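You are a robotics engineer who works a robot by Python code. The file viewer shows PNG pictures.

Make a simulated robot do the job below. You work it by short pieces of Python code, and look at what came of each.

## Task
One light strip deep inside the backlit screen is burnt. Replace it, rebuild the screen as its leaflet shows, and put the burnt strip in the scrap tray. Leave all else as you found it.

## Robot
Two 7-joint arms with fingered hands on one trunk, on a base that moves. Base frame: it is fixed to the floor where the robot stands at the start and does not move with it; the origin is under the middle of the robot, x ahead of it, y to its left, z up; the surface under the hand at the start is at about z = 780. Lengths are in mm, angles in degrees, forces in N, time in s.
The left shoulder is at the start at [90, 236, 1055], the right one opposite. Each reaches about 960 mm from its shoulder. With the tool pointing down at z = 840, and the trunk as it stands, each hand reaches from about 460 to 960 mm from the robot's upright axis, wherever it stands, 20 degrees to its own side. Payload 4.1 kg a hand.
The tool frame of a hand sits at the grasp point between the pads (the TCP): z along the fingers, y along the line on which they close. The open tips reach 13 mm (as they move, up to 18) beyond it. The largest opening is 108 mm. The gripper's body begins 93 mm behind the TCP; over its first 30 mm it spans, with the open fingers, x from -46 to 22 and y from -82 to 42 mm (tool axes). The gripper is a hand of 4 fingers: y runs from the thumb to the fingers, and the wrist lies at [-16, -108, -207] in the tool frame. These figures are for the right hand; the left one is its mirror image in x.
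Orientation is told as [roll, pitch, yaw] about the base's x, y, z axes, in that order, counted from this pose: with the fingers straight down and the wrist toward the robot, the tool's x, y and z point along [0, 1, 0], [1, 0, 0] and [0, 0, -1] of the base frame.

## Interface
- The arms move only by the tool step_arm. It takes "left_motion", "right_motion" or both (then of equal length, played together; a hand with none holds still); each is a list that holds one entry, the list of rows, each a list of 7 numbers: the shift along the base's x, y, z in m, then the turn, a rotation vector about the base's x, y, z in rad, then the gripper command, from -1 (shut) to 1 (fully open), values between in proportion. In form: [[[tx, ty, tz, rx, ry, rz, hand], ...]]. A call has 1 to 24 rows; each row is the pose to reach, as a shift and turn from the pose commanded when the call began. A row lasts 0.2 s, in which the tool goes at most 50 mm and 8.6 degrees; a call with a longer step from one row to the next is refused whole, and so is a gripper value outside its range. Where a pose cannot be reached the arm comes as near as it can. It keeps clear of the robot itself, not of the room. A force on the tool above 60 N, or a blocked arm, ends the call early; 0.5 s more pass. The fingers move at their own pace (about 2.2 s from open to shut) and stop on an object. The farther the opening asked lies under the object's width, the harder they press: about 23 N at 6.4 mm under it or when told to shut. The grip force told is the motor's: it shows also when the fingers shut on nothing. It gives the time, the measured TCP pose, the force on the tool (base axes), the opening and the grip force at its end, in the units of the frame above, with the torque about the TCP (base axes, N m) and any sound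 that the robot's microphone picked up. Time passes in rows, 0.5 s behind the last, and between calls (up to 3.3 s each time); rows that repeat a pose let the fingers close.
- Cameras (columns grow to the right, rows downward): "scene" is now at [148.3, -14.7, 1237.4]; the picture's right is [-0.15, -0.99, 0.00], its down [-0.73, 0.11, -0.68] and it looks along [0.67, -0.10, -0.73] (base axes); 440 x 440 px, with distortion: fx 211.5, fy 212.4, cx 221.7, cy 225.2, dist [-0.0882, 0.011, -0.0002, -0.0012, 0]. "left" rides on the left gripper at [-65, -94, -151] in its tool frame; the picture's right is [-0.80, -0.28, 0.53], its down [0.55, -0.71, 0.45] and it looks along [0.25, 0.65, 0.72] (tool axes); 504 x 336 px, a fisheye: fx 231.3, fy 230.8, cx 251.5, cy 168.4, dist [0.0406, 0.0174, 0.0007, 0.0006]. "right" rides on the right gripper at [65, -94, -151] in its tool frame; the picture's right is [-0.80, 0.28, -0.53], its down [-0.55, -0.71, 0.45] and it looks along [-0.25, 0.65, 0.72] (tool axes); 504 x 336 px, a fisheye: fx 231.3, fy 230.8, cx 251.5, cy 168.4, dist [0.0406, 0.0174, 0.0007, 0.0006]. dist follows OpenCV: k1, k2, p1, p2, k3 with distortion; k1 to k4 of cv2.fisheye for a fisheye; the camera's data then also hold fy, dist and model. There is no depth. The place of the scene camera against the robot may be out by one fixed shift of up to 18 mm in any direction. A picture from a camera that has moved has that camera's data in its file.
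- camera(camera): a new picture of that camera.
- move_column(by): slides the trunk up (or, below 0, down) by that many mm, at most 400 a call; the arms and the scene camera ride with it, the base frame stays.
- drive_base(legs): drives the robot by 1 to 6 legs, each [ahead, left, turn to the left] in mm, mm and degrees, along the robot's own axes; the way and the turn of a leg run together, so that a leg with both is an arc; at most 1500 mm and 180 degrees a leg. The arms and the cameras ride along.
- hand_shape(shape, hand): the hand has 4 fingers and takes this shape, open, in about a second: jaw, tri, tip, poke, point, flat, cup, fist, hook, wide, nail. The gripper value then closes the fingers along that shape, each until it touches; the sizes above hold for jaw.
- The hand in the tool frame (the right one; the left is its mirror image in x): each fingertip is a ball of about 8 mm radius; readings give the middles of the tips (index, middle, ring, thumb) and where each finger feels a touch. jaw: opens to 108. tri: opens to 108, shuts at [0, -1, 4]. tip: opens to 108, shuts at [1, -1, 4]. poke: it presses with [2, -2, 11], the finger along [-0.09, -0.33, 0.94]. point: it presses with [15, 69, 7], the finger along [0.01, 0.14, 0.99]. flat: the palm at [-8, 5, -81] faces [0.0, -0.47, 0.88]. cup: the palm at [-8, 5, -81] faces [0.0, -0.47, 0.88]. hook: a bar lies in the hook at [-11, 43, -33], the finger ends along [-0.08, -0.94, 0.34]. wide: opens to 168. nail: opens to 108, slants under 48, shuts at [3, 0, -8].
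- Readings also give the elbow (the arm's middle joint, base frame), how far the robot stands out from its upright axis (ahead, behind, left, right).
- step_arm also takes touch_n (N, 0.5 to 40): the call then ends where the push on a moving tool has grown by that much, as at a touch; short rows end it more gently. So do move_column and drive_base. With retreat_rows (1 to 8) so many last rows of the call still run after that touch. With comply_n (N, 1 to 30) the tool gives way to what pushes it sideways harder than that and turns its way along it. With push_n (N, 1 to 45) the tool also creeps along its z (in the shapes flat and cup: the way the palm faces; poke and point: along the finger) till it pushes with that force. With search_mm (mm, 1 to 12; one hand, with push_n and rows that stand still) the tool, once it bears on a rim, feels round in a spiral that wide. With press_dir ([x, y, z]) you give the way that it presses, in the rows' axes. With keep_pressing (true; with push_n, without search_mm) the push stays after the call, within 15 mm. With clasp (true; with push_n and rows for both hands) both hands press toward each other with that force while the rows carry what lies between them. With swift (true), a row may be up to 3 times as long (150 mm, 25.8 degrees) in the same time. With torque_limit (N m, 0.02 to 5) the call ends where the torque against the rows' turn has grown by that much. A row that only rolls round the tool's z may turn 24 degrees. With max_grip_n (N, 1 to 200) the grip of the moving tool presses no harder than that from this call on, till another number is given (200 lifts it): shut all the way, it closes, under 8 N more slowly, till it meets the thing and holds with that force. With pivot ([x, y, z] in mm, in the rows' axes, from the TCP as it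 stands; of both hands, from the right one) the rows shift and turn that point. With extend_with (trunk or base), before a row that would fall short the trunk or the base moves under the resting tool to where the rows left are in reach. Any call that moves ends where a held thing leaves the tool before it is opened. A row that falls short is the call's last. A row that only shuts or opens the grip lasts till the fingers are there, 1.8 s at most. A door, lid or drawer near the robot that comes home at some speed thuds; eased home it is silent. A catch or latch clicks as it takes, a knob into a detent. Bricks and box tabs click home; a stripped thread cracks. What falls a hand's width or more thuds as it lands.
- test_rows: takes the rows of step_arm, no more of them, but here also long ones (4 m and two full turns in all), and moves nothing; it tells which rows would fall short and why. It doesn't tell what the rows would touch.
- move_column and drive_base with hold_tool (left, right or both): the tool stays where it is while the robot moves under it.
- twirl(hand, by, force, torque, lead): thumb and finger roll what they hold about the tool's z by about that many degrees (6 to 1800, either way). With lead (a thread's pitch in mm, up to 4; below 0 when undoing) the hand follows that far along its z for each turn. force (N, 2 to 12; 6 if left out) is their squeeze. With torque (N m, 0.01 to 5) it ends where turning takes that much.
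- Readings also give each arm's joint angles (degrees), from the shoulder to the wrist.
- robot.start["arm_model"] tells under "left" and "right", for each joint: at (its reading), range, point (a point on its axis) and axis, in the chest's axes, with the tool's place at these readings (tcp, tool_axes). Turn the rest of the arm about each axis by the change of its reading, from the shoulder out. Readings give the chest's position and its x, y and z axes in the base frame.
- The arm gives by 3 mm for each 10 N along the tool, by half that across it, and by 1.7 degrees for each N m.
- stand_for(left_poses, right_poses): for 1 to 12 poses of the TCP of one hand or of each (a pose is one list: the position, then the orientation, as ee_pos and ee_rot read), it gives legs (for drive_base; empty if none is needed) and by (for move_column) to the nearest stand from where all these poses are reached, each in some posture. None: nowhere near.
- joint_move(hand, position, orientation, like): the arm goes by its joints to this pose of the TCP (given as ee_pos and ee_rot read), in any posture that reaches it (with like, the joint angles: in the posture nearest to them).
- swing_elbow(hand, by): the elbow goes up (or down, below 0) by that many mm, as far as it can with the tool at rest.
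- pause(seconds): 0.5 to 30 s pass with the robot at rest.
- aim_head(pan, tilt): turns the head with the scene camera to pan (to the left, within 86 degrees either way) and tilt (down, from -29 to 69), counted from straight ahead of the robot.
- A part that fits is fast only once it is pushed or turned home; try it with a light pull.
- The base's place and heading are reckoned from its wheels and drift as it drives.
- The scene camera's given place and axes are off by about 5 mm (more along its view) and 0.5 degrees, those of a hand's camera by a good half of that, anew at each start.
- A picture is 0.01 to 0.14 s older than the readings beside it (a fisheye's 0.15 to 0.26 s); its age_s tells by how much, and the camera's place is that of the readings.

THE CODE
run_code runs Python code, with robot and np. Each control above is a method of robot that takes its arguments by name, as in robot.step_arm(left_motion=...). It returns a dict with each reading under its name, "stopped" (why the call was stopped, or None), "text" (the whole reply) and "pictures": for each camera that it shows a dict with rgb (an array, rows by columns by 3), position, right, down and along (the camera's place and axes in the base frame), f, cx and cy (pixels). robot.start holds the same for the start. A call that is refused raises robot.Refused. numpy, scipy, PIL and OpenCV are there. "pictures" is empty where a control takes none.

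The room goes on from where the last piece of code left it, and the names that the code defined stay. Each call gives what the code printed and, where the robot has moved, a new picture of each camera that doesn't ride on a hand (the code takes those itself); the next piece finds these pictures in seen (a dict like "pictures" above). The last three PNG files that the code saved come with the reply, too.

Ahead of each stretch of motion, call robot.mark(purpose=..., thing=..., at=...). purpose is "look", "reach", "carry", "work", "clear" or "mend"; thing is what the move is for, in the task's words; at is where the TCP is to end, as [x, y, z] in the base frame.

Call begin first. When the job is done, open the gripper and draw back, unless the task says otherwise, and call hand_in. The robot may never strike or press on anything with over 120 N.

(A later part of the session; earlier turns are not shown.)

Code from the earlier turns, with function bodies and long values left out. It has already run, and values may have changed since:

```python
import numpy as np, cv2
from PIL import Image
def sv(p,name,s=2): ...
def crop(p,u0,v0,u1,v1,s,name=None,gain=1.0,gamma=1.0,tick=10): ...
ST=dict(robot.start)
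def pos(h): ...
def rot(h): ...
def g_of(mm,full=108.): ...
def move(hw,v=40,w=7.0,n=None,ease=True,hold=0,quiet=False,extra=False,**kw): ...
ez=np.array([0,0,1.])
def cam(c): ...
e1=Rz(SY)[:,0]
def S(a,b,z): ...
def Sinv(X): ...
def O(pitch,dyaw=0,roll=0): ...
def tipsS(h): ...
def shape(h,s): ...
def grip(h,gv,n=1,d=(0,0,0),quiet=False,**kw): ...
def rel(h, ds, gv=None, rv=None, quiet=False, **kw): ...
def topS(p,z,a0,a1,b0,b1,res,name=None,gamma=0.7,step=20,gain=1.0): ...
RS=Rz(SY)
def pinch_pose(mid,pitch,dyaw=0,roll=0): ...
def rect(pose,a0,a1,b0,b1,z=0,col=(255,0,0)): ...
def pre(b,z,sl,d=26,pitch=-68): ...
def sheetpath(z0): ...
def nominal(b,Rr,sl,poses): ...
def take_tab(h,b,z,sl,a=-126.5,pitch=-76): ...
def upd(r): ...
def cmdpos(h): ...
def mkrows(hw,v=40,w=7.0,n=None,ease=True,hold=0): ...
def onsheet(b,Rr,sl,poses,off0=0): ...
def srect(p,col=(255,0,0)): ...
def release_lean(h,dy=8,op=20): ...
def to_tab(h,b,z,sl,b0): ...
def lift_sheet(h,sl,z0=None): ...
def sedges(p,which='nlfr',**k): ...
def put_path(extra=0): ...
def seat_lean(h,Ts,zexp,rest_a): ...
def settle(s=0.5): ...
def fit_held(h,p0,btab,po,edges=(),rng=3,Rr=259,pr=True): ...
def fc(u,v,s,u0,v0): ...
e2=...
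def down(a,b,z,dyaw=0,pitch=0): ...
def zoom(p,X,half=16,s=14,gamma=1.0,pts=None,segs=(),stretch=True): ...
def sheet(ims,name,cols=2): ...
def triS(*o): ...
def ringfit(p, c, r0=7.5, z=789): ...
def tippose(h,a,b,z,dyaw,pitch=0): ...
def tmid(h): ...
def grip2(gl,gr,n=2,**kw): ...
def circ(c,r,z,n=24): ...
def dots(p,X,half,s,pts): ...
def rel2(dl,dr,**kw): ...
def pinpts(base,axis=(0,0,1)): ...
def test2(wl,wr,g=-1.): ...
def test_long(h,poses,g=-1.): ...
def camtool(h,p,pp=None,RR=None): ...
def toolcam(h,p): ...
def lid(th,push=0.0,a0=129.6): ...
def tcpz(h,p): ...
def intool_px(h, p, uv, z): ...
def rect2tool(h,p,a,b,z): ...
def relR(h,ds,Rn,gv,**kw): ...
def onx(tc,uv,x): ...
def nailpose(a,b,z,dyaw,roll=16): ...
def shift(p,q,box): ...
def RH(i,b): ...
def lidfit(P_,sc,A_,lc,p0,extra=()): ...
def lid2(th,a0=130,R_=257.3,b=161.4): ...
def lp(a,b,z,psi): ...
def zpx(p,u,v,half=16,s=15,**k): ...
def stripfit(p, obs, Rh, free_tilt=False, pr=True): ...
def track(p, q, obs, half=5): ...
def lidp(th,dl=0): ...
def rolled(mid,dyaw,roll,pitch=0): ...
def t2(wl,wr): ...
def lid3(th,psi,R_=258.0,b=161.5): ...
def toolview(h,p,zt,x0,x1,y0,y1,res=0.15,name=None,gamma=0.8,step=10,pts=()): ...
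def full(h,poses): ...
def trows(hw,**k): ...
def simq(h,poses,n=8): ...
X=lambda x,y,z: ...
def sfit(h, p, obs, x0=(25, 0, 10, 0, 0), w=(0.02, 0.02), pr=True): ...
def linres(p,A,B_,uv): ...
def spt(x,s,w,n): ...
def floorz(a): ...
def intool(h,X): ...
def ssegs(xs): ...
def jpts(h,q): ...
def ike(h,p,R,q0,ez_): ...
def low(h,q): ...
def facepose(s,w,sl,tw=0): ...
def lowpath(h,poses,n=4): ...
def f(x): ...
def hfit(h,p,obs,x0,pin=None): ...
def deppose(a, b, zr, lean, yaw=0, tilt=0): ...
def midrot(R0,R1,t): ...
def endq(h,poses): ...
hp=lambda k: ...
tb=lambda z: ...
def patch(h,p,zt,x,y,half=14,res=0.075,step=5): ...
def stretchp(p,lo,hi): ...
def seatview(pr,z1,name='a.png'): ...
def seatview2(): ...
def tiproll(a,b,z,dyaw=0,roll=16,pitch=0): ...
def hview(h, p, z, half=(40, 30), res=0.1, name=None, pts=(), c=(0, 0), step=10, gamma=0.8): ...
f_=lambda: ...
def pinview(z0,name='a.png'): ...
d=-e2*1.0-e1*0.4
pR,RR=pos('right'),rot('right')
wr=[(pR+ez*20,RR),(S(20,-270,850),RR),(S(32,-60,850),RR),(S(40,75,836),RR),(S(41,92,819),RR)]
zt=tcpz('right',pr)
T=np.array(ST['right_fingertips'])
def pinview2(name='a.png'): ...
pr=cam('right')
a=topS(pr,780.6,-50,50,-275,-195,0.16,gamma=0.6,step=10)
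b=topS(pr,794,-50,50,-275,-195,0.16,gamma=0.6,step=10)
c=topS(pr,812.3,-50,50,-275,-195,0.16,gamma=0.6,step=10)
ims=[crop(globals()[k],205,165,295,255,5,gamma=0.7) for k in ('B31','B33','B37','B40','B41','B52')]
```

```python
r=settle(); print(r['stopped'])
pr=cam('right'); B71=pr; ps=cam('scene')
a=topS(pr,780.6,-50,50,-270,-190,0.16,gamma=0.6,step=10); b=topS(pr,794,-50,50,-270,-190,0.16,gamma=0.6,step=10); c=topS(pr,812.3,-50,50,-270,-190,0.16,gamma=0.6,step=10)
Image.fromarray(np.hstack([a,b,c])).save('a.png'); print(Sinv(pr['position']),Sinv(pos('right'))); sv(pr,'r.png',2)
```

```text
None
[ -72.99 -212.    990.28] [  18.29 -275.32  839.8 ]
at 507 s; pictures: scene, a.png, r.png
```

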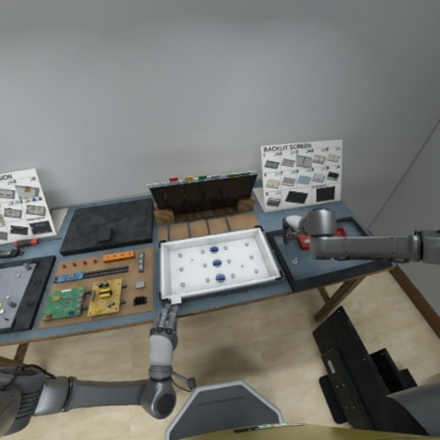

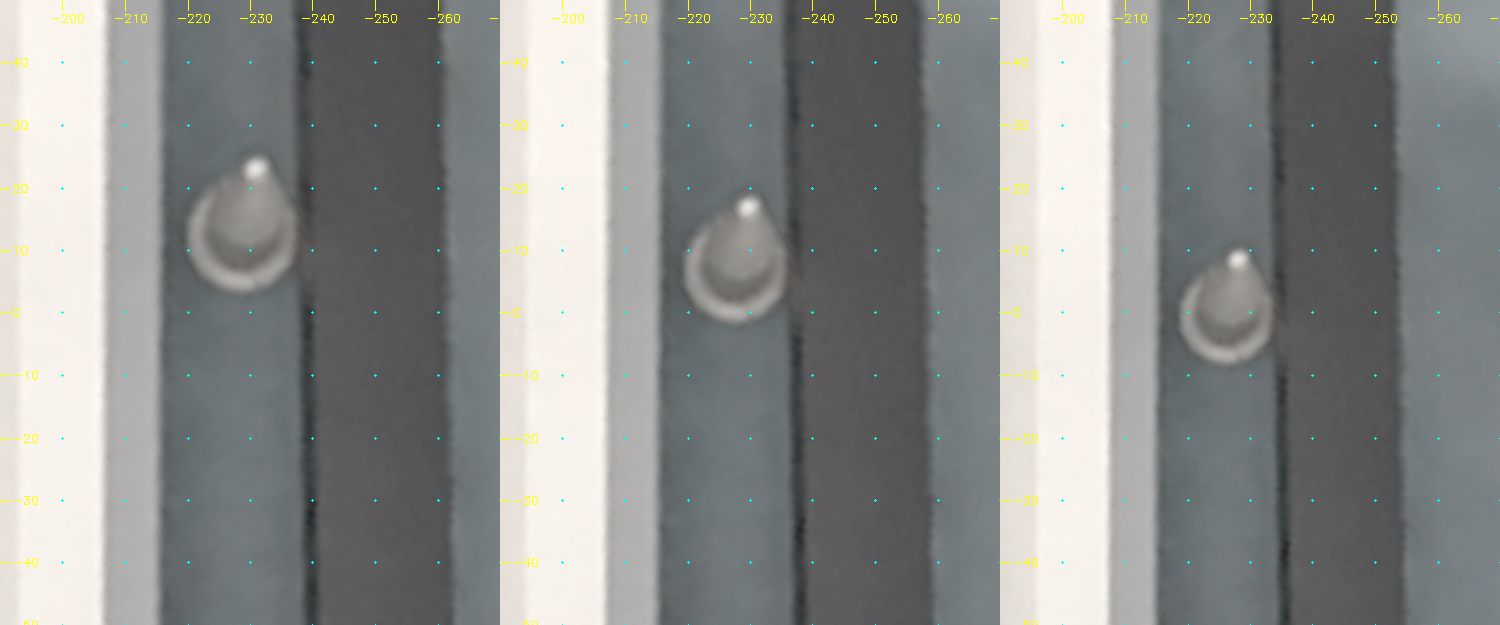

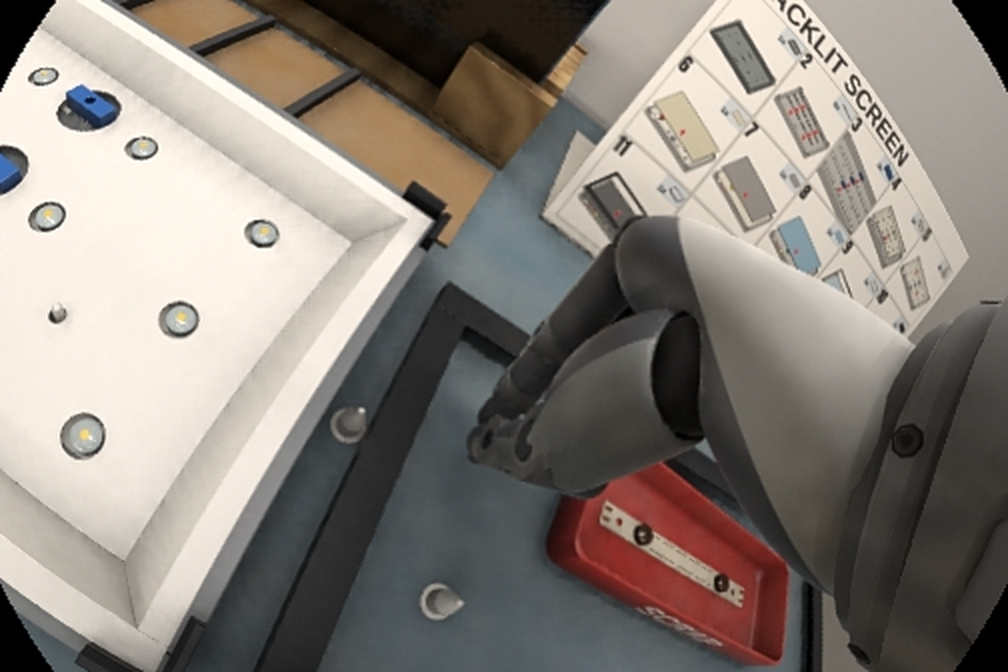

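```python
a=topS(pr,780.6,-65,-20,-325,-280,0.09,gamma=0.8,step=5); b=topS(pr,804.1,-65,-20,-325,-280,0.09,gamma=0.8,step=5); Image.fromarray(np.hstack([a,b])).save('b.png')
robot.mark(purpose='reach',thing='support pin',at=[float(k) for k in S(-43,-301,793.5)])
r=shape('right','tri')
w=pinch_pose((-44,-301,819),-1.6)
r=move({'right':[(*pinch_pose((-25,-292,834),-1),g_of(60)),(*w,g_of(22))]},v=10,w=6,hold=3)
pr=cam('right'); zt=tcpz('right',pr); T=np.array(ST['right_fingertips']); print(zt,T,Sinv(pos('right')))
def pinview(z0,name='a.png',g=0.9):
    a=hview('right',pr,z0+1.3,(25,25),0.09,step=5,gamma=g,c=(0,0),pts=T[[0,1,3]]); b=hview('right',pr,z0+24.8,(25,25),0.09,step=5,gamma=g,c=(0,0))
    Image.fromarray(np.hstack([a,b])).save(name)
pinview(779.3)
```

```text
t 511.1 stopped: None
  right [570.8, -351.5, 822.8] [0.0, -1.6, 3.3] F [0.7, 0.0, -1.0] T [0.0, 0.04, 0.0] open 22.3 gf 0.2
  * left_mean force : [0.03, 0.23, -0.02]
  * right_mean force : [-0.07, -0.36, -0.1]
  * right joints allow a turn about the tool's z of : [120.0, -340.0]
  * stops so far : 1
823.3917533344609 [[  8.9  18.    4. ]
 [ -8.9  18.1   4.2]
 [-27.6  -7.2 -59.7]
 [ -1.1 -19.6   2.9]] [ -42.72 -302.13  822.8 ]
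at 511 s; pictures: scene, b.png, a.png
```

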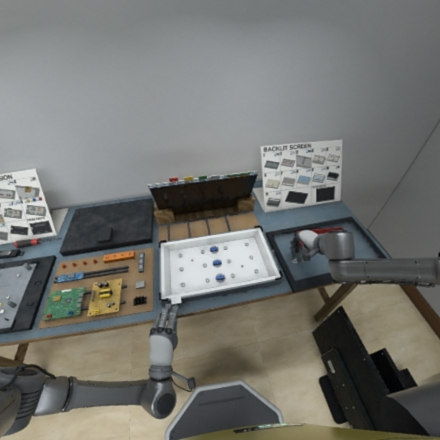

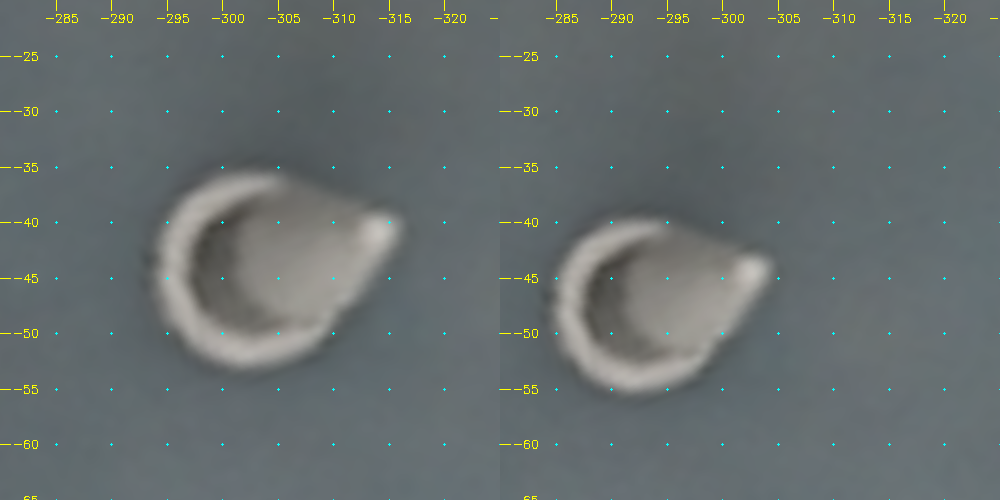

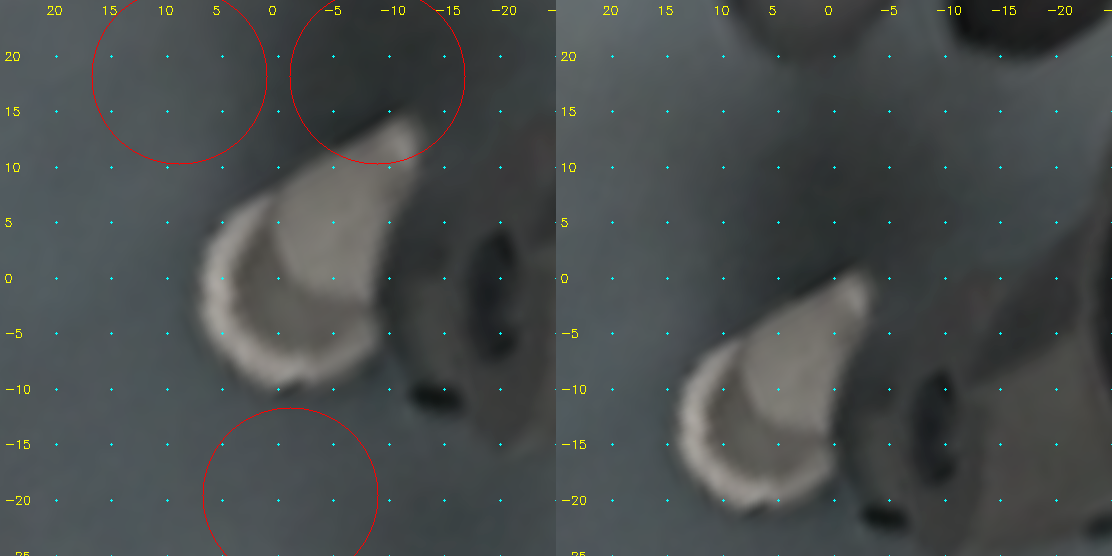

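```python
d=-e1*2.0-e2*1.6
ds=[d*.6-ez*5,d-ez*12,d-ez*19,d-ez*24,d-ez*27,d-ez*29,d-ez*30.3,d-ez*31,d-ez*31]
r=rel('right',ds,gv=[g_of(20)]*9,touch_n=3.5); 
f3=lambda:([(RS.T@rot('right')@np.array(t)).round(1).tolist() for t in np.array(ST['right_fingertips'])[[0,1,3]]],[None if t is None else (RS.T@rot('right')@np.array(t)).round(1).tolist() for t in ST.get('right_touch',[])])
print(f3())
pr=cam('right'); zt=tcpz('right',pr); T=np.array(ST['right_fingertips']); print(zt); pinview(779.3)
```

```text
t 513.6 stopped: stopped in row 9 (right hand): the force on the tool changed by as much as was asked; the commanded pose now lies on the row's line, as far along as the tool got
  right [567.9, -353.4, 795.1] [-0.1, -1.5, 3.4] F [0.8, 0.3, 1.7] T [-0.01, 0.04, 0.03] open 20.8 gf 0.1
  * right_touch : [None, None, None, [2.2, -22.4, 12.8]]
  * right joints allow a turn about the tool's z of : [120.0, -340.0]
  * stops so far : 1
  * stopped in row 9 (right hand) : the force on the tool changed by as much as was asked; the commanded pose now lies on the row's line, as far along as the tool got
[[ -28.5 -294.9  791.1]
 [ -27.5 -312.8  791.4]
 [ -55.3 -330.7  853.6]
 [ -65.7 -304.7  792. ]]
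([[17.2, 9.0, -4.0], [18.2, -8.9, -3.7], [-19.9, -0.8, -3.1]], [None, None, None, [-22.1, 2.2, -13.4]])
794.8630072227344
at 514 s; pictures: scene, a.png
```

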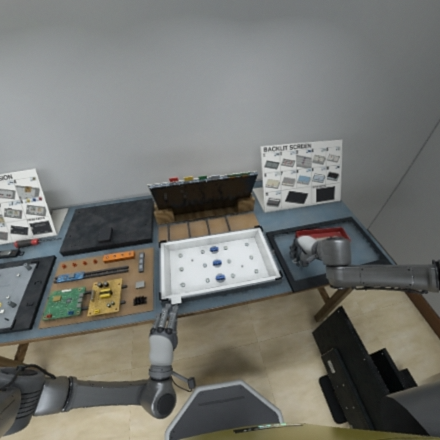

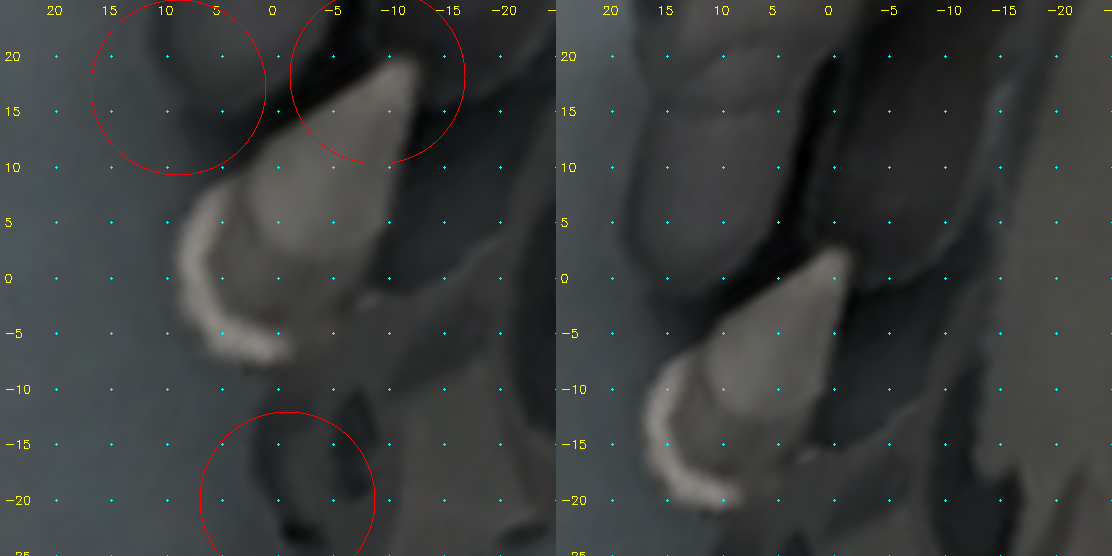

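```python
d=ez*0.4
r=rel('right',[d]*4,gv=[g_of(20),g_of(1),g_of(1),g_of(1)],max_grip_n=3); print(f3())
pr=cam('right'); zt=tcpz('right',pr); T=np.array(ST['right_fingertips']); print(zt); pinview(zt-13.6,g=0.7)
```

```text
t 515.4 stopped: None
  right [568.0, -353.1, 795.4] [0.1, -1.6, 3.3] F [-0.6, -0.6, 1.0] T [0.01, 0.06, -0.01] open 2.0 gf 3.7
  * left_mean force : [-0.09, -0.22, -0.07]
  * right_mean force : [-0.02, 0.14, 1.32]
  * right_touch : [[6.7, 4.0, 3.4], None, None, [1.8, -7.3, 6.8]]
  * right joints allow a turn about the tool's z of : [120.0, -340.0]
  * stops so far : 1
[[ -35.4 -294.   790.6]
 [ -40.4 -312.6  792.7]
 [ -54.  -330.2  860.3]
 [ -57.5 -304.2  791.3]]
([[10.3, 9.6, -4.8], [5.3, -9.0, -2.7], [-11.9, -0.7, -4.1]], [[4.1, 6.7, -3.3], None, None, [-7.1, 1.8, -7.0]])
795.1351672262936
at 515 s; pictures: scene, a.png
```

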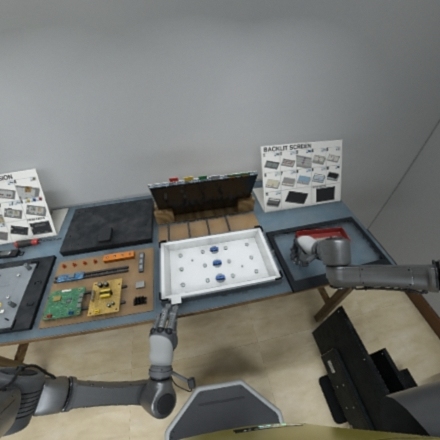

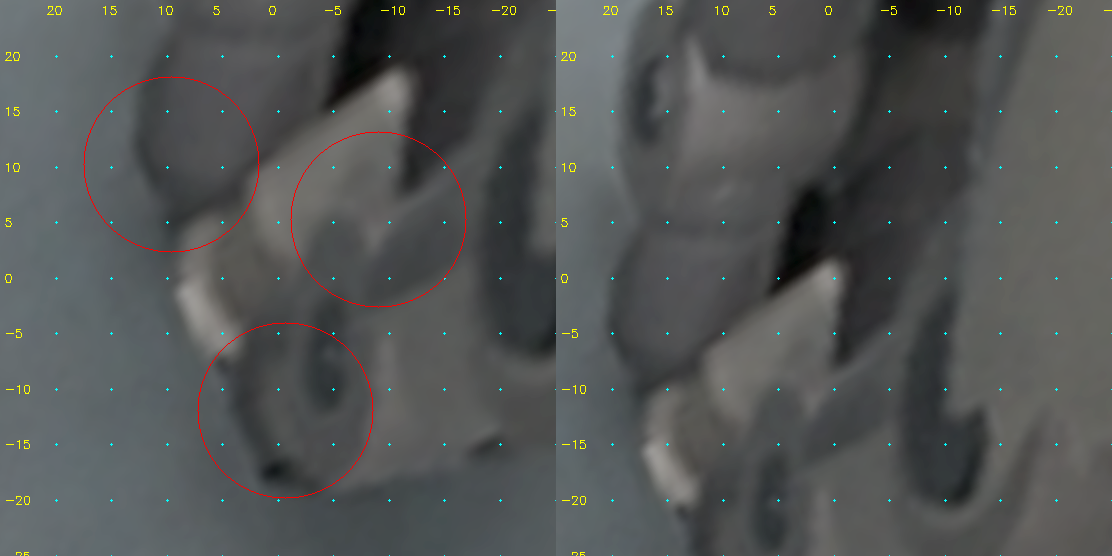

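```python
pa=pr
robot.mark(purpose='carry',thing='support pin',at=[float(k) for k in S(41,92,805)])
r=rel('right',[ez*1.2,ez*2.4,ez*2.4,ez*2.4,ez*2.4]); print(f3())
pr=cam('right'); T=np.array(ST['right_fingertips'])
Image.fromarray(np.hstack([toolview('right',p,12.5,-20,20,-20,26,0.075,step=5,gamma=0.7) for p in (pa,pr)])).save('a.png')
```

```text
t 516.5 stopped: None
  right [566.9, -352.8, 796.1] [0.1, -1.6, 3.3] F [0.7, 0.0, 0.2] T [0.04, -0.01, -0.01] open 1.6 gf 2.9
  * left_mean force : [0.1, 0.24, -0.07]
  * right_mean force : [-0.15, -0.27, -0.11]
  * right_touch : [[6.0, 4.6, 4.0], None, None, [1.6, -5.3, 4.1]]
  * right joints allow a turn about the tool's z of : [120.0, -340.0]
  * stops so far : 1
[[ -36.4 -293.6  791.3]
 [ -41.4 -312.2  793.4]
 [ -55.1 -329.8  861. ]
 [ -58.6 -303.9  792. ]]
([[10.3, 9.6, -4.8], [5.3, -9.0, -2.7], [-11.9, -0.7, -4.1]], [[4.7, 6.0, -3.9], None, None, [-5.2, 1.6, -4.2]])
at 517 s; pictures: scene, a.png
```

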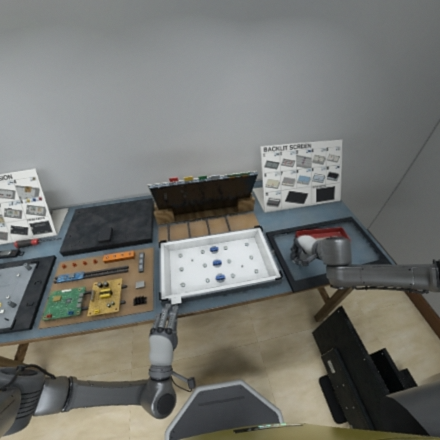

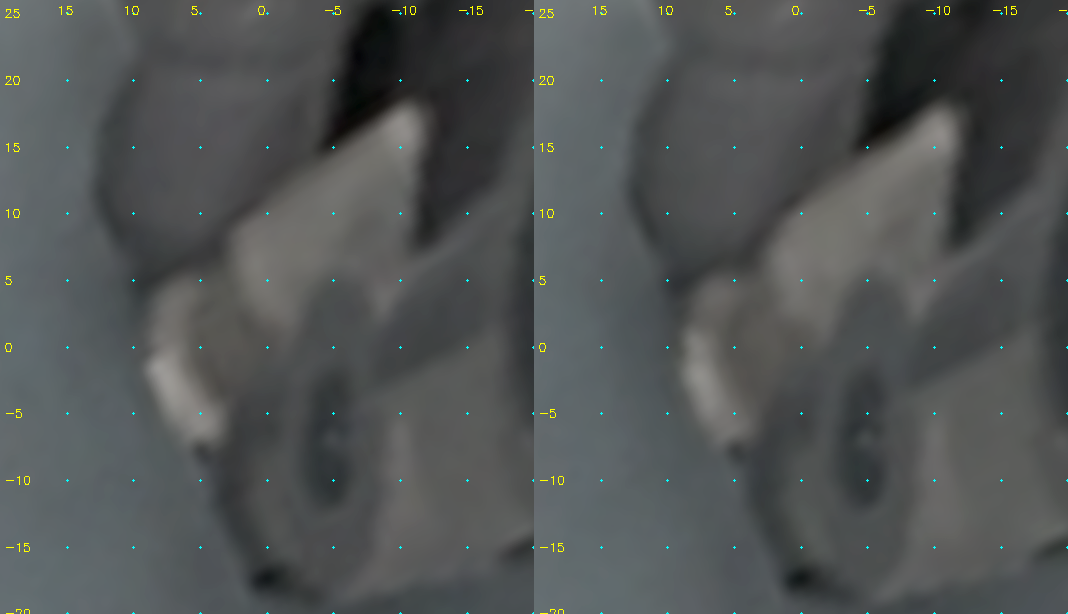

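```python
pR,RR=pos('right'),rot('right'); pa=pr
wr=[(pR+ez*22,RR),(S(-35,-275,848),RR),(S(5,-100,848),RR),(S(37,72,834),RR),(S(41,91,818),RR)]
robot.mark(purpose='carry',thing='support pin',at=[float(k) for k in S(41,92,805)])
r=move({'right':wr},v=[10,22,40,38,16],w=7,hold=2); print(f3())
pr=cam('right'); zt=tcpz('right',pr); T=np.array(ST['right_fingertips']); print(zt,Sinv(pos('right')))
def pinview2(name='a.png'):
    q=stretchp(pr,*np.percentile(pr['rgb'][195:245,205:255],(3,99.5)))
    a=hview('right',q,zt-12.5,(20,22),0.1,step=5,gamma=1,c=(0,0)); b=hview('right',q,zt+11,(20,22),0.1,step=5,gamma=1,c=(0,0)); c=hview('right',q,790,(20,22),0.1,step=5,gamma=1.2,c=(0,0))
    Image.fromarray(np.hstack([a,b,c])).save(name)
pinview2(); sv(pr,'r.png',2)
```

```text
t 521.3 stopped: None
  right [633.1, 45.5, 816.9] [0.0, -1.6, 3.3] F [-0.4, -0.4, -0.3] T [0.02, 0.0, 0.0] open 2.2 gf 2.9
  * left_mean force : [0.19, -0.17, -0.06]
  * right_mean force : [-0.04, 0.06, -0.12]
  * right_touch : [[6.1, 5.0, 4.2], None, None, [0.6, -6.0, 3.9]]
  * right joints allow a turn about the tool's z of : [90.0, -70.0]
  * stops so far : 1
([[8.7, 10.2, -4.9], [5.3, -9.0, -2.7], [-12.9, -0.4, -4.4]], [[5.1, 6.1, -4.1], None, None, [-5.9, 0.6, -4.1]])
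817.8417533344609 [ 43.15  90.45 816.9 ]
at 521 s; pictures: scene, a.png, r.png
```

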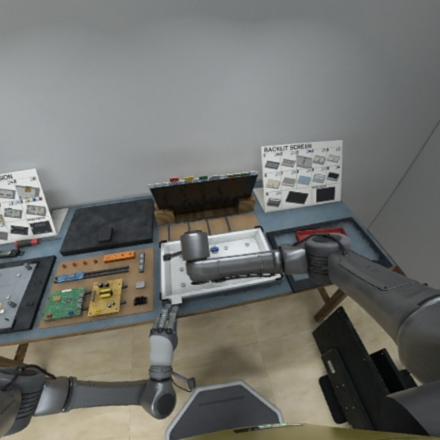

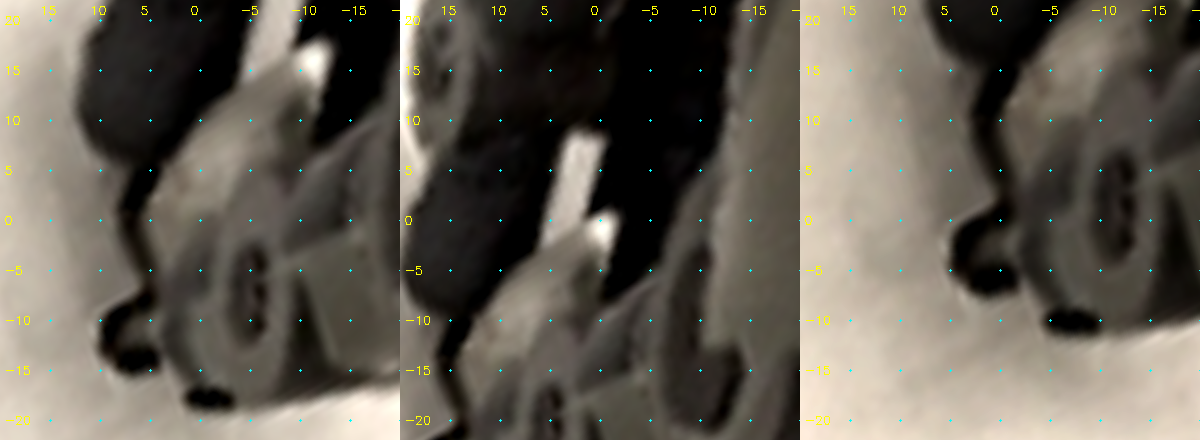

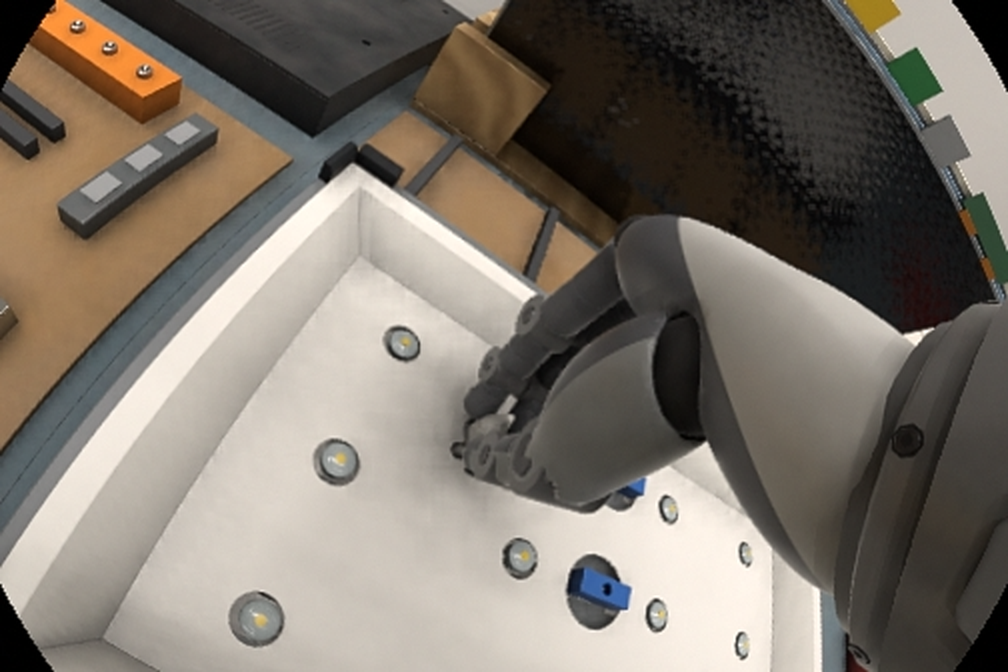

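```python
ims=[hview('right',pr,790,(13,13),0.07,step=5,gamma=1.3,c=c) for c in ((-36,46),(-36,-44),(29,46),(-101,46))]
q=stretchp(pr,*np.percentile(pr['rgb'][205:240,215:245],(2,99)))
ims2=[hview('right',q,790,(13,13),0.07,step=5,gamma=0.8,c=(-3,1)),hview('right',q,zt-12.5,(13,13),0.07,step=5,gamma=0.7,c=(0,2)),hview('right',pr,zt+11,(13,13),0.07,step=5,gamma=0.9,c=(0,0)),hview('right',pr,796.5,(13,13),0.07,step=5,gamma=0.7,c=(-3,1))]
Image.fromarray(np.vstack([np.hstack(ims),np.hstack(ims2)])).save('a.png')
```

```text
at 521 s; pictures: a.png
```

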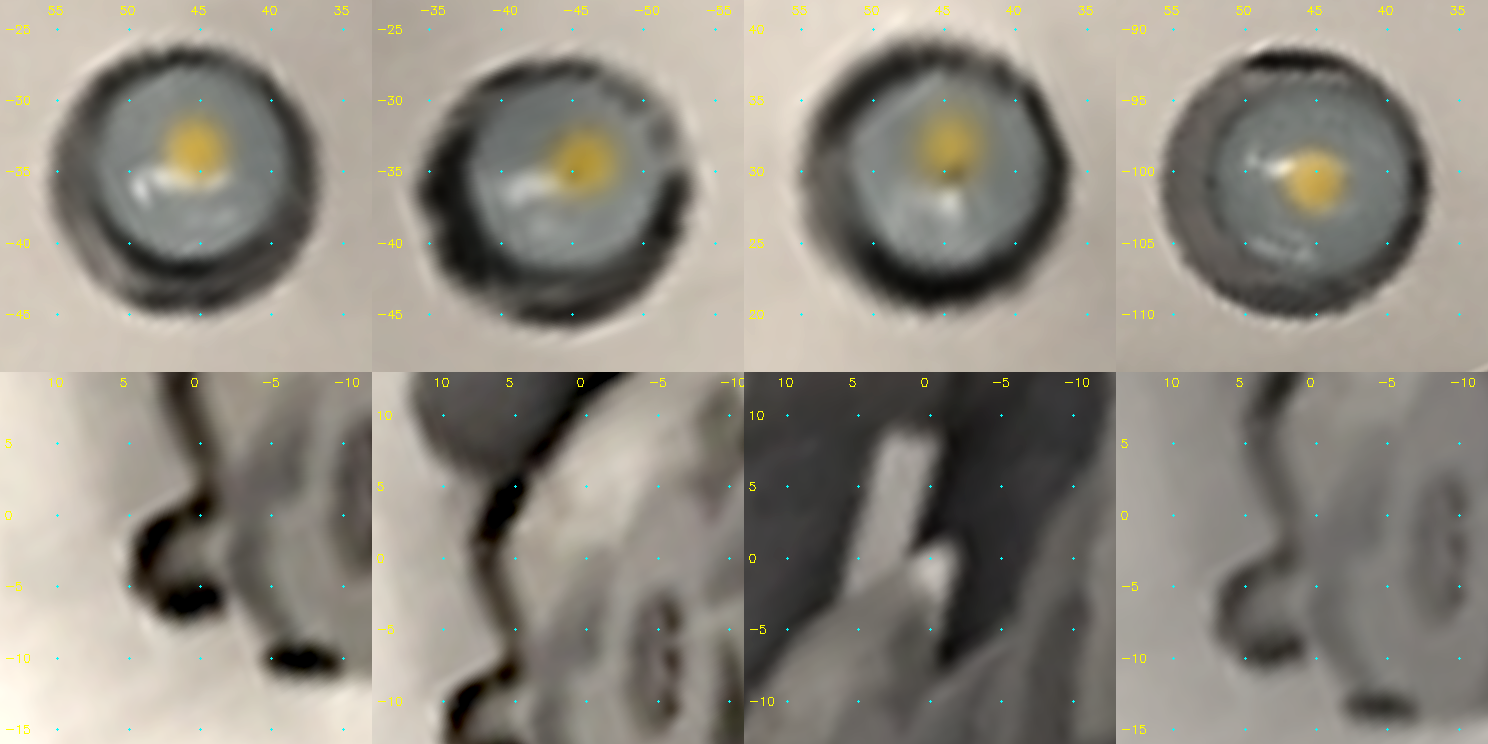

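```python
d=-e1*2.8+e2*0.4
ds=[d*.6-ez*2,d-ez*4.5,d-ez*7,d-ez*9,d-ez*11,d-ez*12.5,d-ez*13.5,d-ez*13.5,d-ez*13.5]
r=rel('right',ds,touch_n=2.5); print(f3())
pr=cam('right'); zt=tcpz('right',pr); print(zt)
def pinview3():
    q=stretchp(pr,*np.percentile(pr['rgb'][205:240,222:255],(2,99)))
    ims=[hview('right',pr,790,(13,13),0.07,step=5,gamma=1.3,c=c) for c in ((-33,46),(-33,-44))]
    ims+=[hview('right',q,zt-12.5,(13,13),0.07,step=5,gamma=0.7,c=(0,2)),hview('right',pr,zt+11,(13,13),0.07,step=5,gamma=0.9,c=(0,0))]
    Image.fromarray(np.hstack(ims)).save('a.png')
pinview3()
```

```text
t 523.6 stopped: None
  right [630.6, 46.4, 805.2] [0.0, -1.6, 3.3] F [-0.8, 0.9, 0.4] T [-0.01, 0.0, -0.02] open 1.7 gf 3.2
  * left_mean force : [0.32, -0.23, 0.02]
  * right_mean force : [-0.75, 0.83, 0.98]
  * right_touch : [[5.6, 4.0, 5.2], None, None, [0.6, -5.8, 4.0]]
  * right joints allow a turn about the tool's z of : [90.0, -70.0]
  * stops so far : 1
[[ 48.7 101.1 800.2]
 [ 46.   82.5 802.5]
 [ 32.3  65.  870.2]
 [ 27.8  91.1 800.8]]
([[8.0, 9.6, -5.0], [5.3, -9.0, -2.7], [-12.9, -0.4, -4.4]], [[4.2, 5.6, -5.1], None, None, [-5.7, 0.6, -4.2]])
805.191753334461
at 524 s; pictures: scene, a.png
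```

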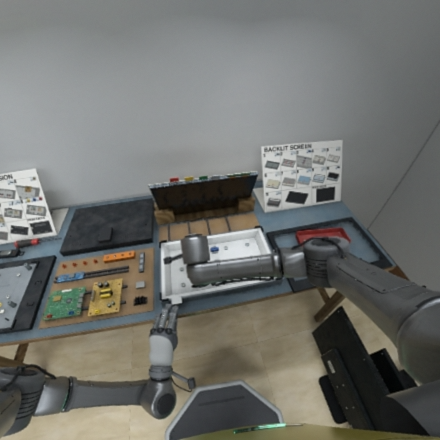

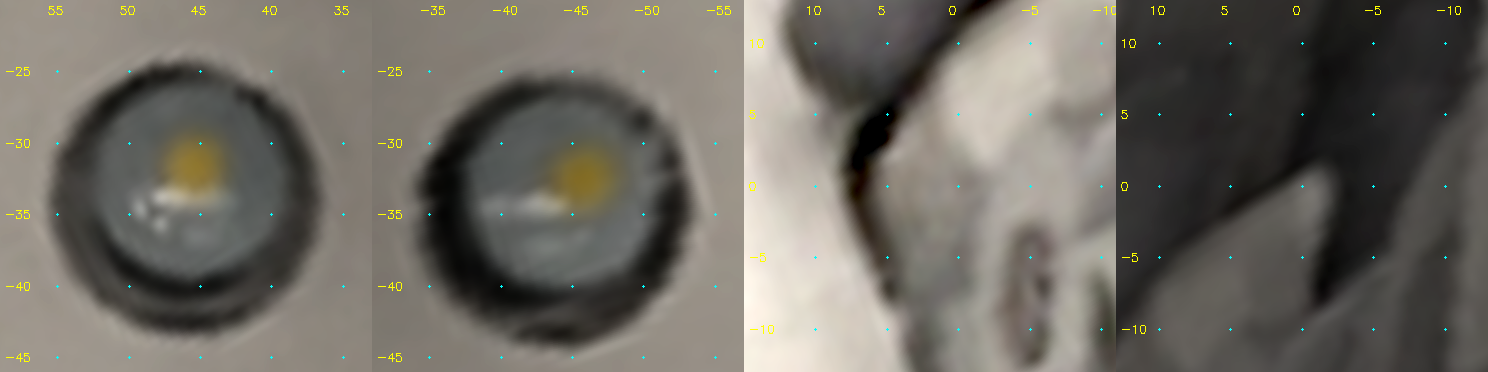

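```python
robot.mark(purpose='work',thing='support pin (press home)',at=[float(k) for k in pos('right')-ez*3])
d=-e1*0.3+e2*0.3
r=rel('right',[d-ez*k for k in (0.3,1.2,2.2,3.2,3.2,3.2)],gv=[-1]*6,max_grip_n=10); print(f3())
pr=cam('right'); zt=tcpz('right',pr); print(zt); pinview3()
```

```text
t 525.3 stopped: None
  right [629.3, 46.5, 803.0] [0.1, -1.6, 3.3] F [-2.7, 1.1, 3.6] T [-0.02, 0.05, -0.04] open 2.5 gf 9.9
  * left_mean force : [0.0, 0.23, -0.05]
  * right_mean force : [-2.24, 0.66, 4.36]
  * right_touch : [[6.5, 5.2, 4.6], [-4.0, 1.5, 1.9], None, [1.8, -6.9, 5.9]]
  * right joints allow a turn about the tool's z of : [90.0, -80.0]
  * heard : snap
  * stops so far : 1
[[ 47.4 101.3 798. ]
 [ 41.2  80.9 801.4]
 [ 33.1  64.5 873.5]
 [ 28.6  92.4 800.7]]
([[8.0, 9.6, -5.0], [1.8, -10.8, -1.6], [-10.8, 0.7, -2.3]], [[5.3, 6.5, -4.4], [1.5, -4.0, -1.9], None, [-6.7, 1.8, -6.1]])
803.0351672262937
at 525 s; pictures: scene, a.png
```

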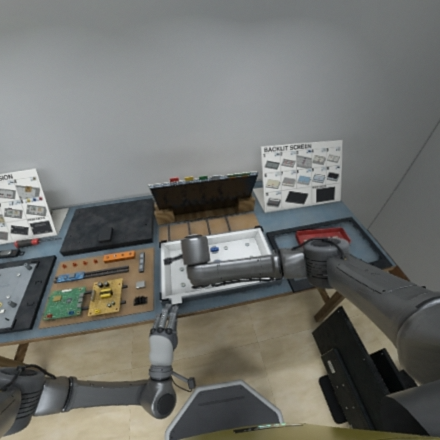

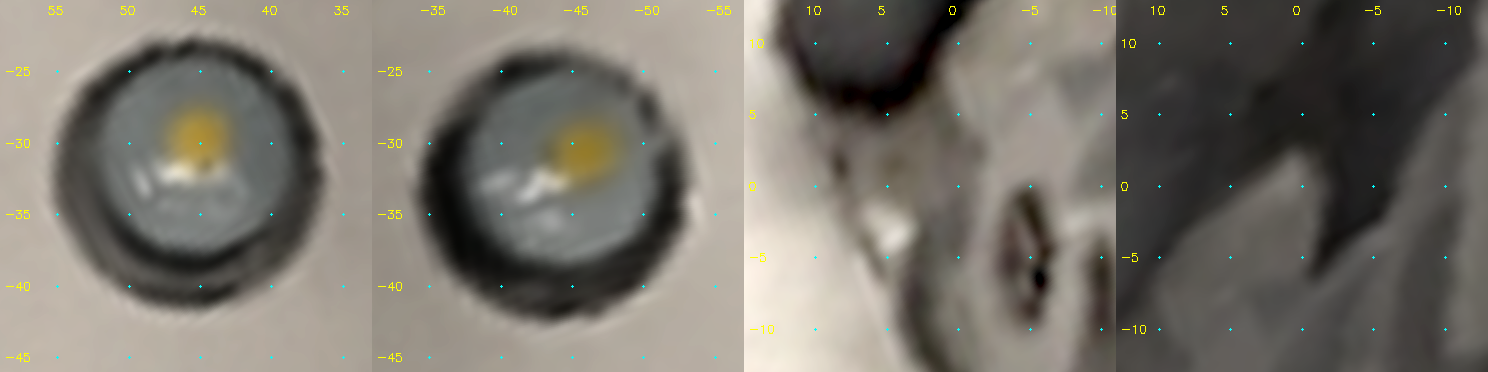

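```python
robot.mark(purpose='work',thing='support pin (light pull)',at=[float(k) for k in pos('right')+ez*2])
r=rel('right',[ez*k for k in (2,3.6,3.6,3.6)]); print(f3())
pr=cam('right'); zt=tcpz('right',pr); print(zt); pinview3()
```

```text
t 526.6 stopped: None
  right [628.2, 46.3, 803.3] [0.0, -1.6, 3.3] F [-2.5, 1.5, -4.3] T [0.0, -0.01, 0.0] open 2.3 gf 10.5
  * left_mean force : [0.18, -0.1, 0.08]
  * right_mean force : [-1.42, 0.72, -3.18]
  * right_touch : [[7.0, 4.7, 4.2], [-3.7, 2.7, 2.7], None, [1.0, -4.4, 3.0]]
  * right joints allow a turn about the tool's z of : [90.0, -80.0]
  * stops so far : 1
[[ 47.7 100.7 798.4]
 [ 40.7  82.7 801.7]
 [ 32.   64.5 873.9]
 [ 28.1  92.8 800.4]]
([[9.4, 9.2, -4.9], [2.4, -8.8, -1.6], [-10.2, 1.2, -2.9]], [[4.8, 7.0, -4.1], [2.8, -3.7, -2.6], None, [-4.3, 1.0, -3.1]])
803.8917533344609
at 527 s; pictures: scene, a.png
```

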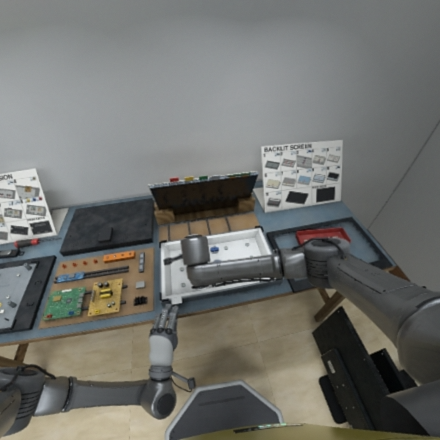

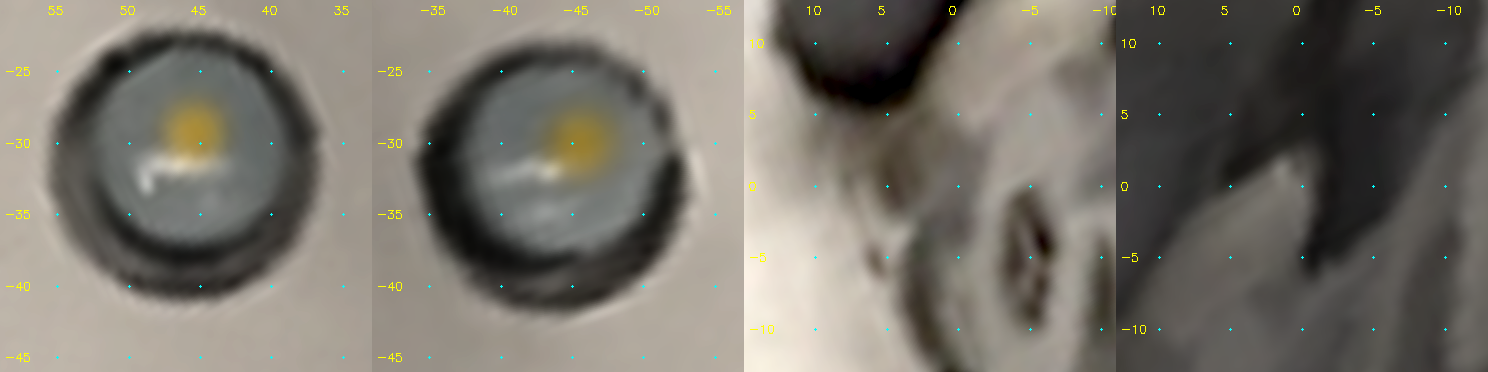

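```python
robot.mark(purpose='clear',thing='support pin',at=[float(k) for k in pos('right')+ez*30])
r=grip('right',g_of(20),n=1,d=(0,0,-0.5),quiet=True)
pR,RR=pos('right'),rot('right')
Rt=O(-28); th=np.array([-3.5,-38,2.5])
def thumbpose(a,b,z): return S(a,b,z)-Rt@th,Rt
wr=[(pR+ez*30,RR,g_of(22)),(S(25,-60,860),O(-12),g_of(40)),(*thumbpose(-35,-215,845),g_of(60)),(*thumbpose(-35,-228,818),g_of(60))]
print(trows({'right':wr},v=[14,40,40,16],w=7))
robot.mark(purpose='mend',thing='bezel (slide it aside from the fallen pin)',at=[float(k) for k in thumbpose(-35,-228,791)[0]])
r=move({'right':wr},v=[14,40,40,16],w=7,hold=2); print(tipsS('right'),f3())
pr=cam('right'); zt=tcpz('right',pr); T=np.array(ST['right_fingertips']); sv(pr,'r.png',2)
a=hview('right',pr,794,(30,50),0.15,step=10,gamma=0.6,c=(-10,0),pts=T[[3]]); b=hview('right',pr,812.3,(30,50),0.15,step=10,gamma=0.6,c=(-10,0),pts=T[[3]]); Image.fromarray(np.hstack([a,b])).save('a.png')
```

```text
(13, ['every row is in reach'])
t 532.4 stopped: None
  right [605.2, -271.4, 840.1] [0.0, -28.1, 3.6] F [-0.3, -0.4, -0.3] T [-0.02, 0.01, -0.01] open 59.1 gf 0.1
  * left_mean force : [0.17, -0.16, -0.29]
  * right_mean force : [-0.21, -0.07, 0.12]
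  * right joints allow a turn about the tool's z of : [160.0, -330.0]
  * stops so far : 1
[[  31.9 -215.7  853.8]
 [  32.1 -232.9  855.2]
 [ -39.2 -251.4  889.2]
 [ -35.3 -229.   819.5]] ([[35.5, 8.5, 13.7], [35.7, -8.7, 15.1], [-31.7, -4.8, -20.6]], [])
at 532 s; pictures: scene, r.png, a.png
```

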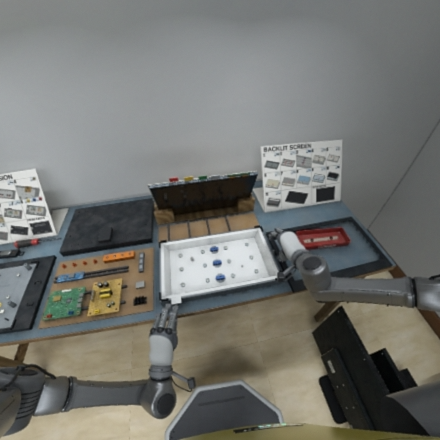

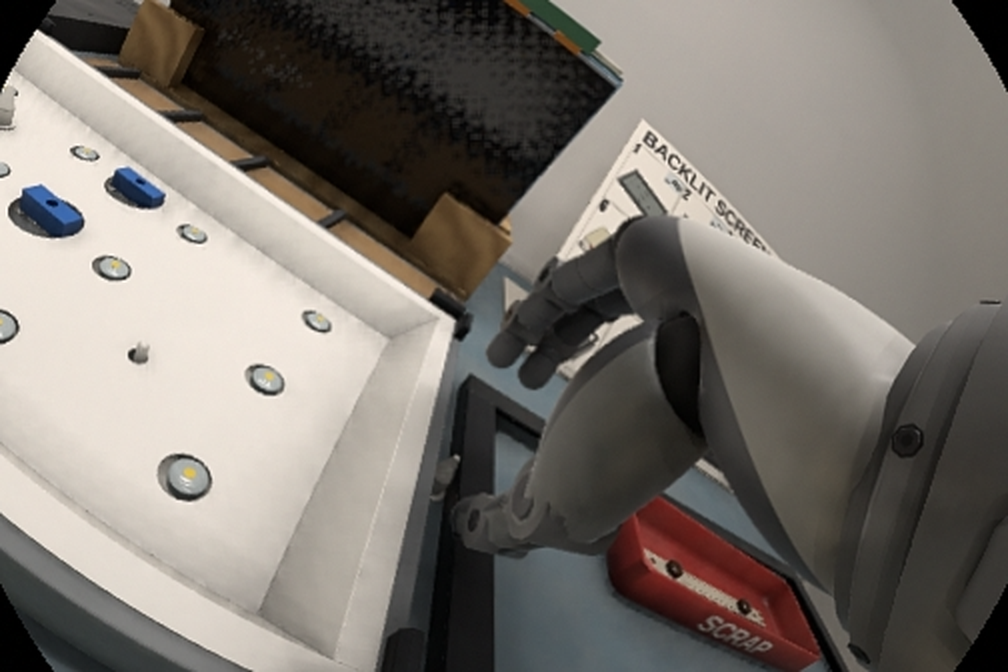

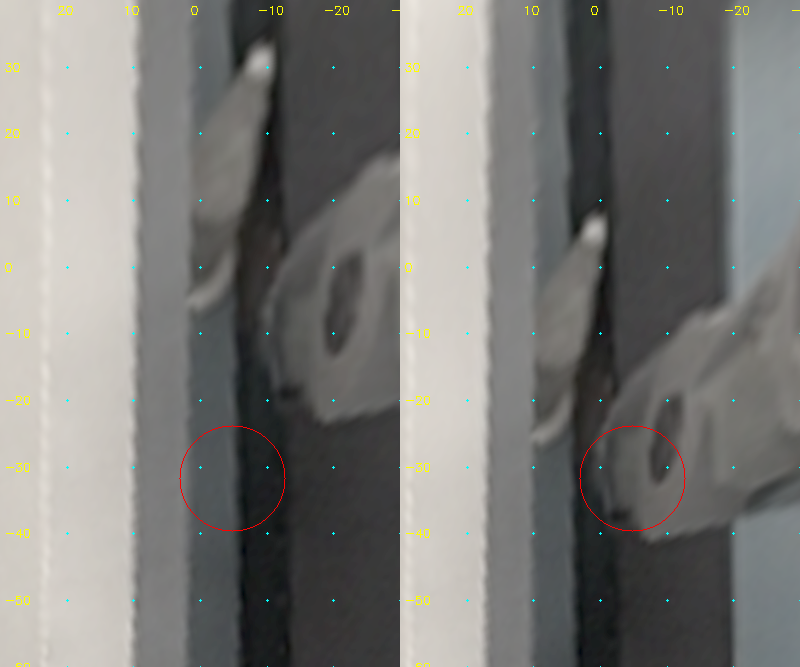

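```python
d=e2*2.5
r=rel('right',[d*.7-ez*4,d-ez*10,d-ez*16,d-ez*21,d-ez*25,d-ez*27,d-ez*27],touch_n=3.5); print(f3())
if r['stopped'] is None or tipsS('right')[3][2]<793.5:
    r=rel('right',[-e2*k for k in (2,6,11,16,21,24.5,26,26)],touch_n=6); print(f3())
pr=cam('right'); sv(pr,'r.png',2)
```

```text
t 534.0 stopped: None
  right [606.7, -269.6, 812.6] [-0.1, -28.1, 3.5] F [-0.4, 1.4, 1.6] T [-0.01, 0.02, 0.02] open 59.1 gf 0.0
  * right joints allow a turn about the tool's z of : [180.0, -320.0]
  * stops so far : 1
[[  33.6 -214.1  826.2]
 [  33.7 -231.3  827.7]
 [ -37.7 -249.6  861.7]
 [ -33.7 -227.3  792. ]]
([[35.6, 8.4, 13.6], [35.7, -8.8, 15.1], [-31.7, -4.7, -20.6]], [])
t 535.9 stopped: None
  right [608.2, -295.6, 812.0] [-0.1, -28.1, 3.5] F [-0.9, -0.3, 0.9] T [0.02, 0.01, -0.02] open 60.6 gf 0.0
  * right_touch : [None, None, None, [-12.1, -39.1, 1.4]]
  * right joints allow a turn about the tool's z of : [190.0, -30.0]
  * stops so far : 1
[[  33.5 -240.1  825.6]
 [  33.7 -257.3  827.1]
 [ -37.8 -275.6  861.1]
 [ -33.8 -253.3  791.4]]
([[35.6, 8.4, 13.6], [35.7, -8.8, 15.1], [-31.7, -4.7, -20.6]], [None, None, None, [-33.8, -12.1, -19.6]])
at 536 s; pictures: scene, r.png
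```

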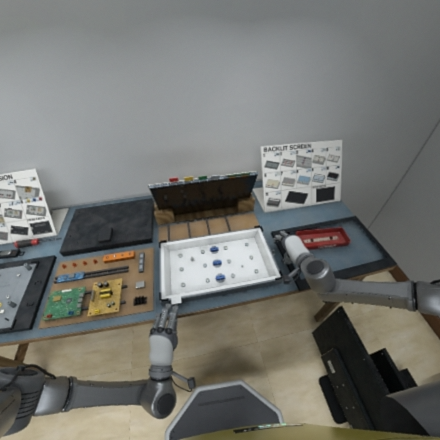

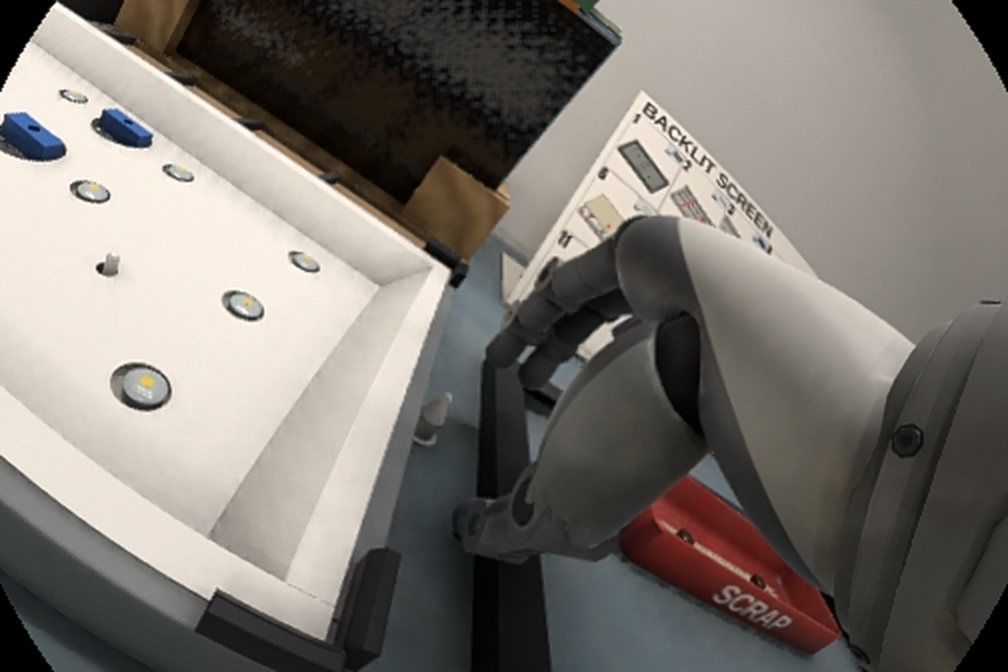

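```python
pR,RR=pos('right'),rot('right')
wr=[(pR+ez*14+e2*3,RR,g_of(56)),(*pinch_pose((8,-238,836),-10,-10),g_of(30)),(*pinch_pose((11,-232,827),-1.6,-15),g_of(18))]
print(trows({'right':wr},v=9,w=6))
robot.mark(purpose='reach',thing='support pin',at=[float(k) for k in S(11,-231,794)])
r=move({'right':wr},v=9,w=6,hold=2); print(f3())
pr=cam('right'); zt=tcpz('right',pr); T=np.array(ST['right_fingertips']); print(zt)
a=hview('right',pr,780.6,(28,25),0.1,step=5,gamma=0.7,c=(0,0),pts=T[[0,1,3]]); b=hview('right',pr,804.1,(20,25),0.1,step=5,gamma=0.7,c=(0,0)); c=hview('right',pr,812.3,(20,25),0.1,step=5,gamma=0.7,c=(0,8),pts=T[[0,1,3]])
Image.fromarray(np.hstack([a,b,c])).save('a.png')
```

```text
(8, ['every row is in reach'])
t 538.4 stopped: None
  right [621.5, -277.7, 832.0] [0.3, -1.7, -11.7] F [0.2, 0.5, 0.0] T [-0.02, -0.03, 0.02] open 18.4 gf 0.8
  * left_mean force : [-0.35, 0.41, 0.02]
  * right_mean force : [-0.16, -0.05, -0.16]
  * right joints allow a turn about the tool's z of : [100.0, -360.0]
  * stops so far : 1
([[17.2, 4.5, -3.8], [11.7, -13.4, -3.8], [-15.3, 3.5, -3.3]], [])
830.9084845863547
at 538 s; pictures: scene, a.png
```

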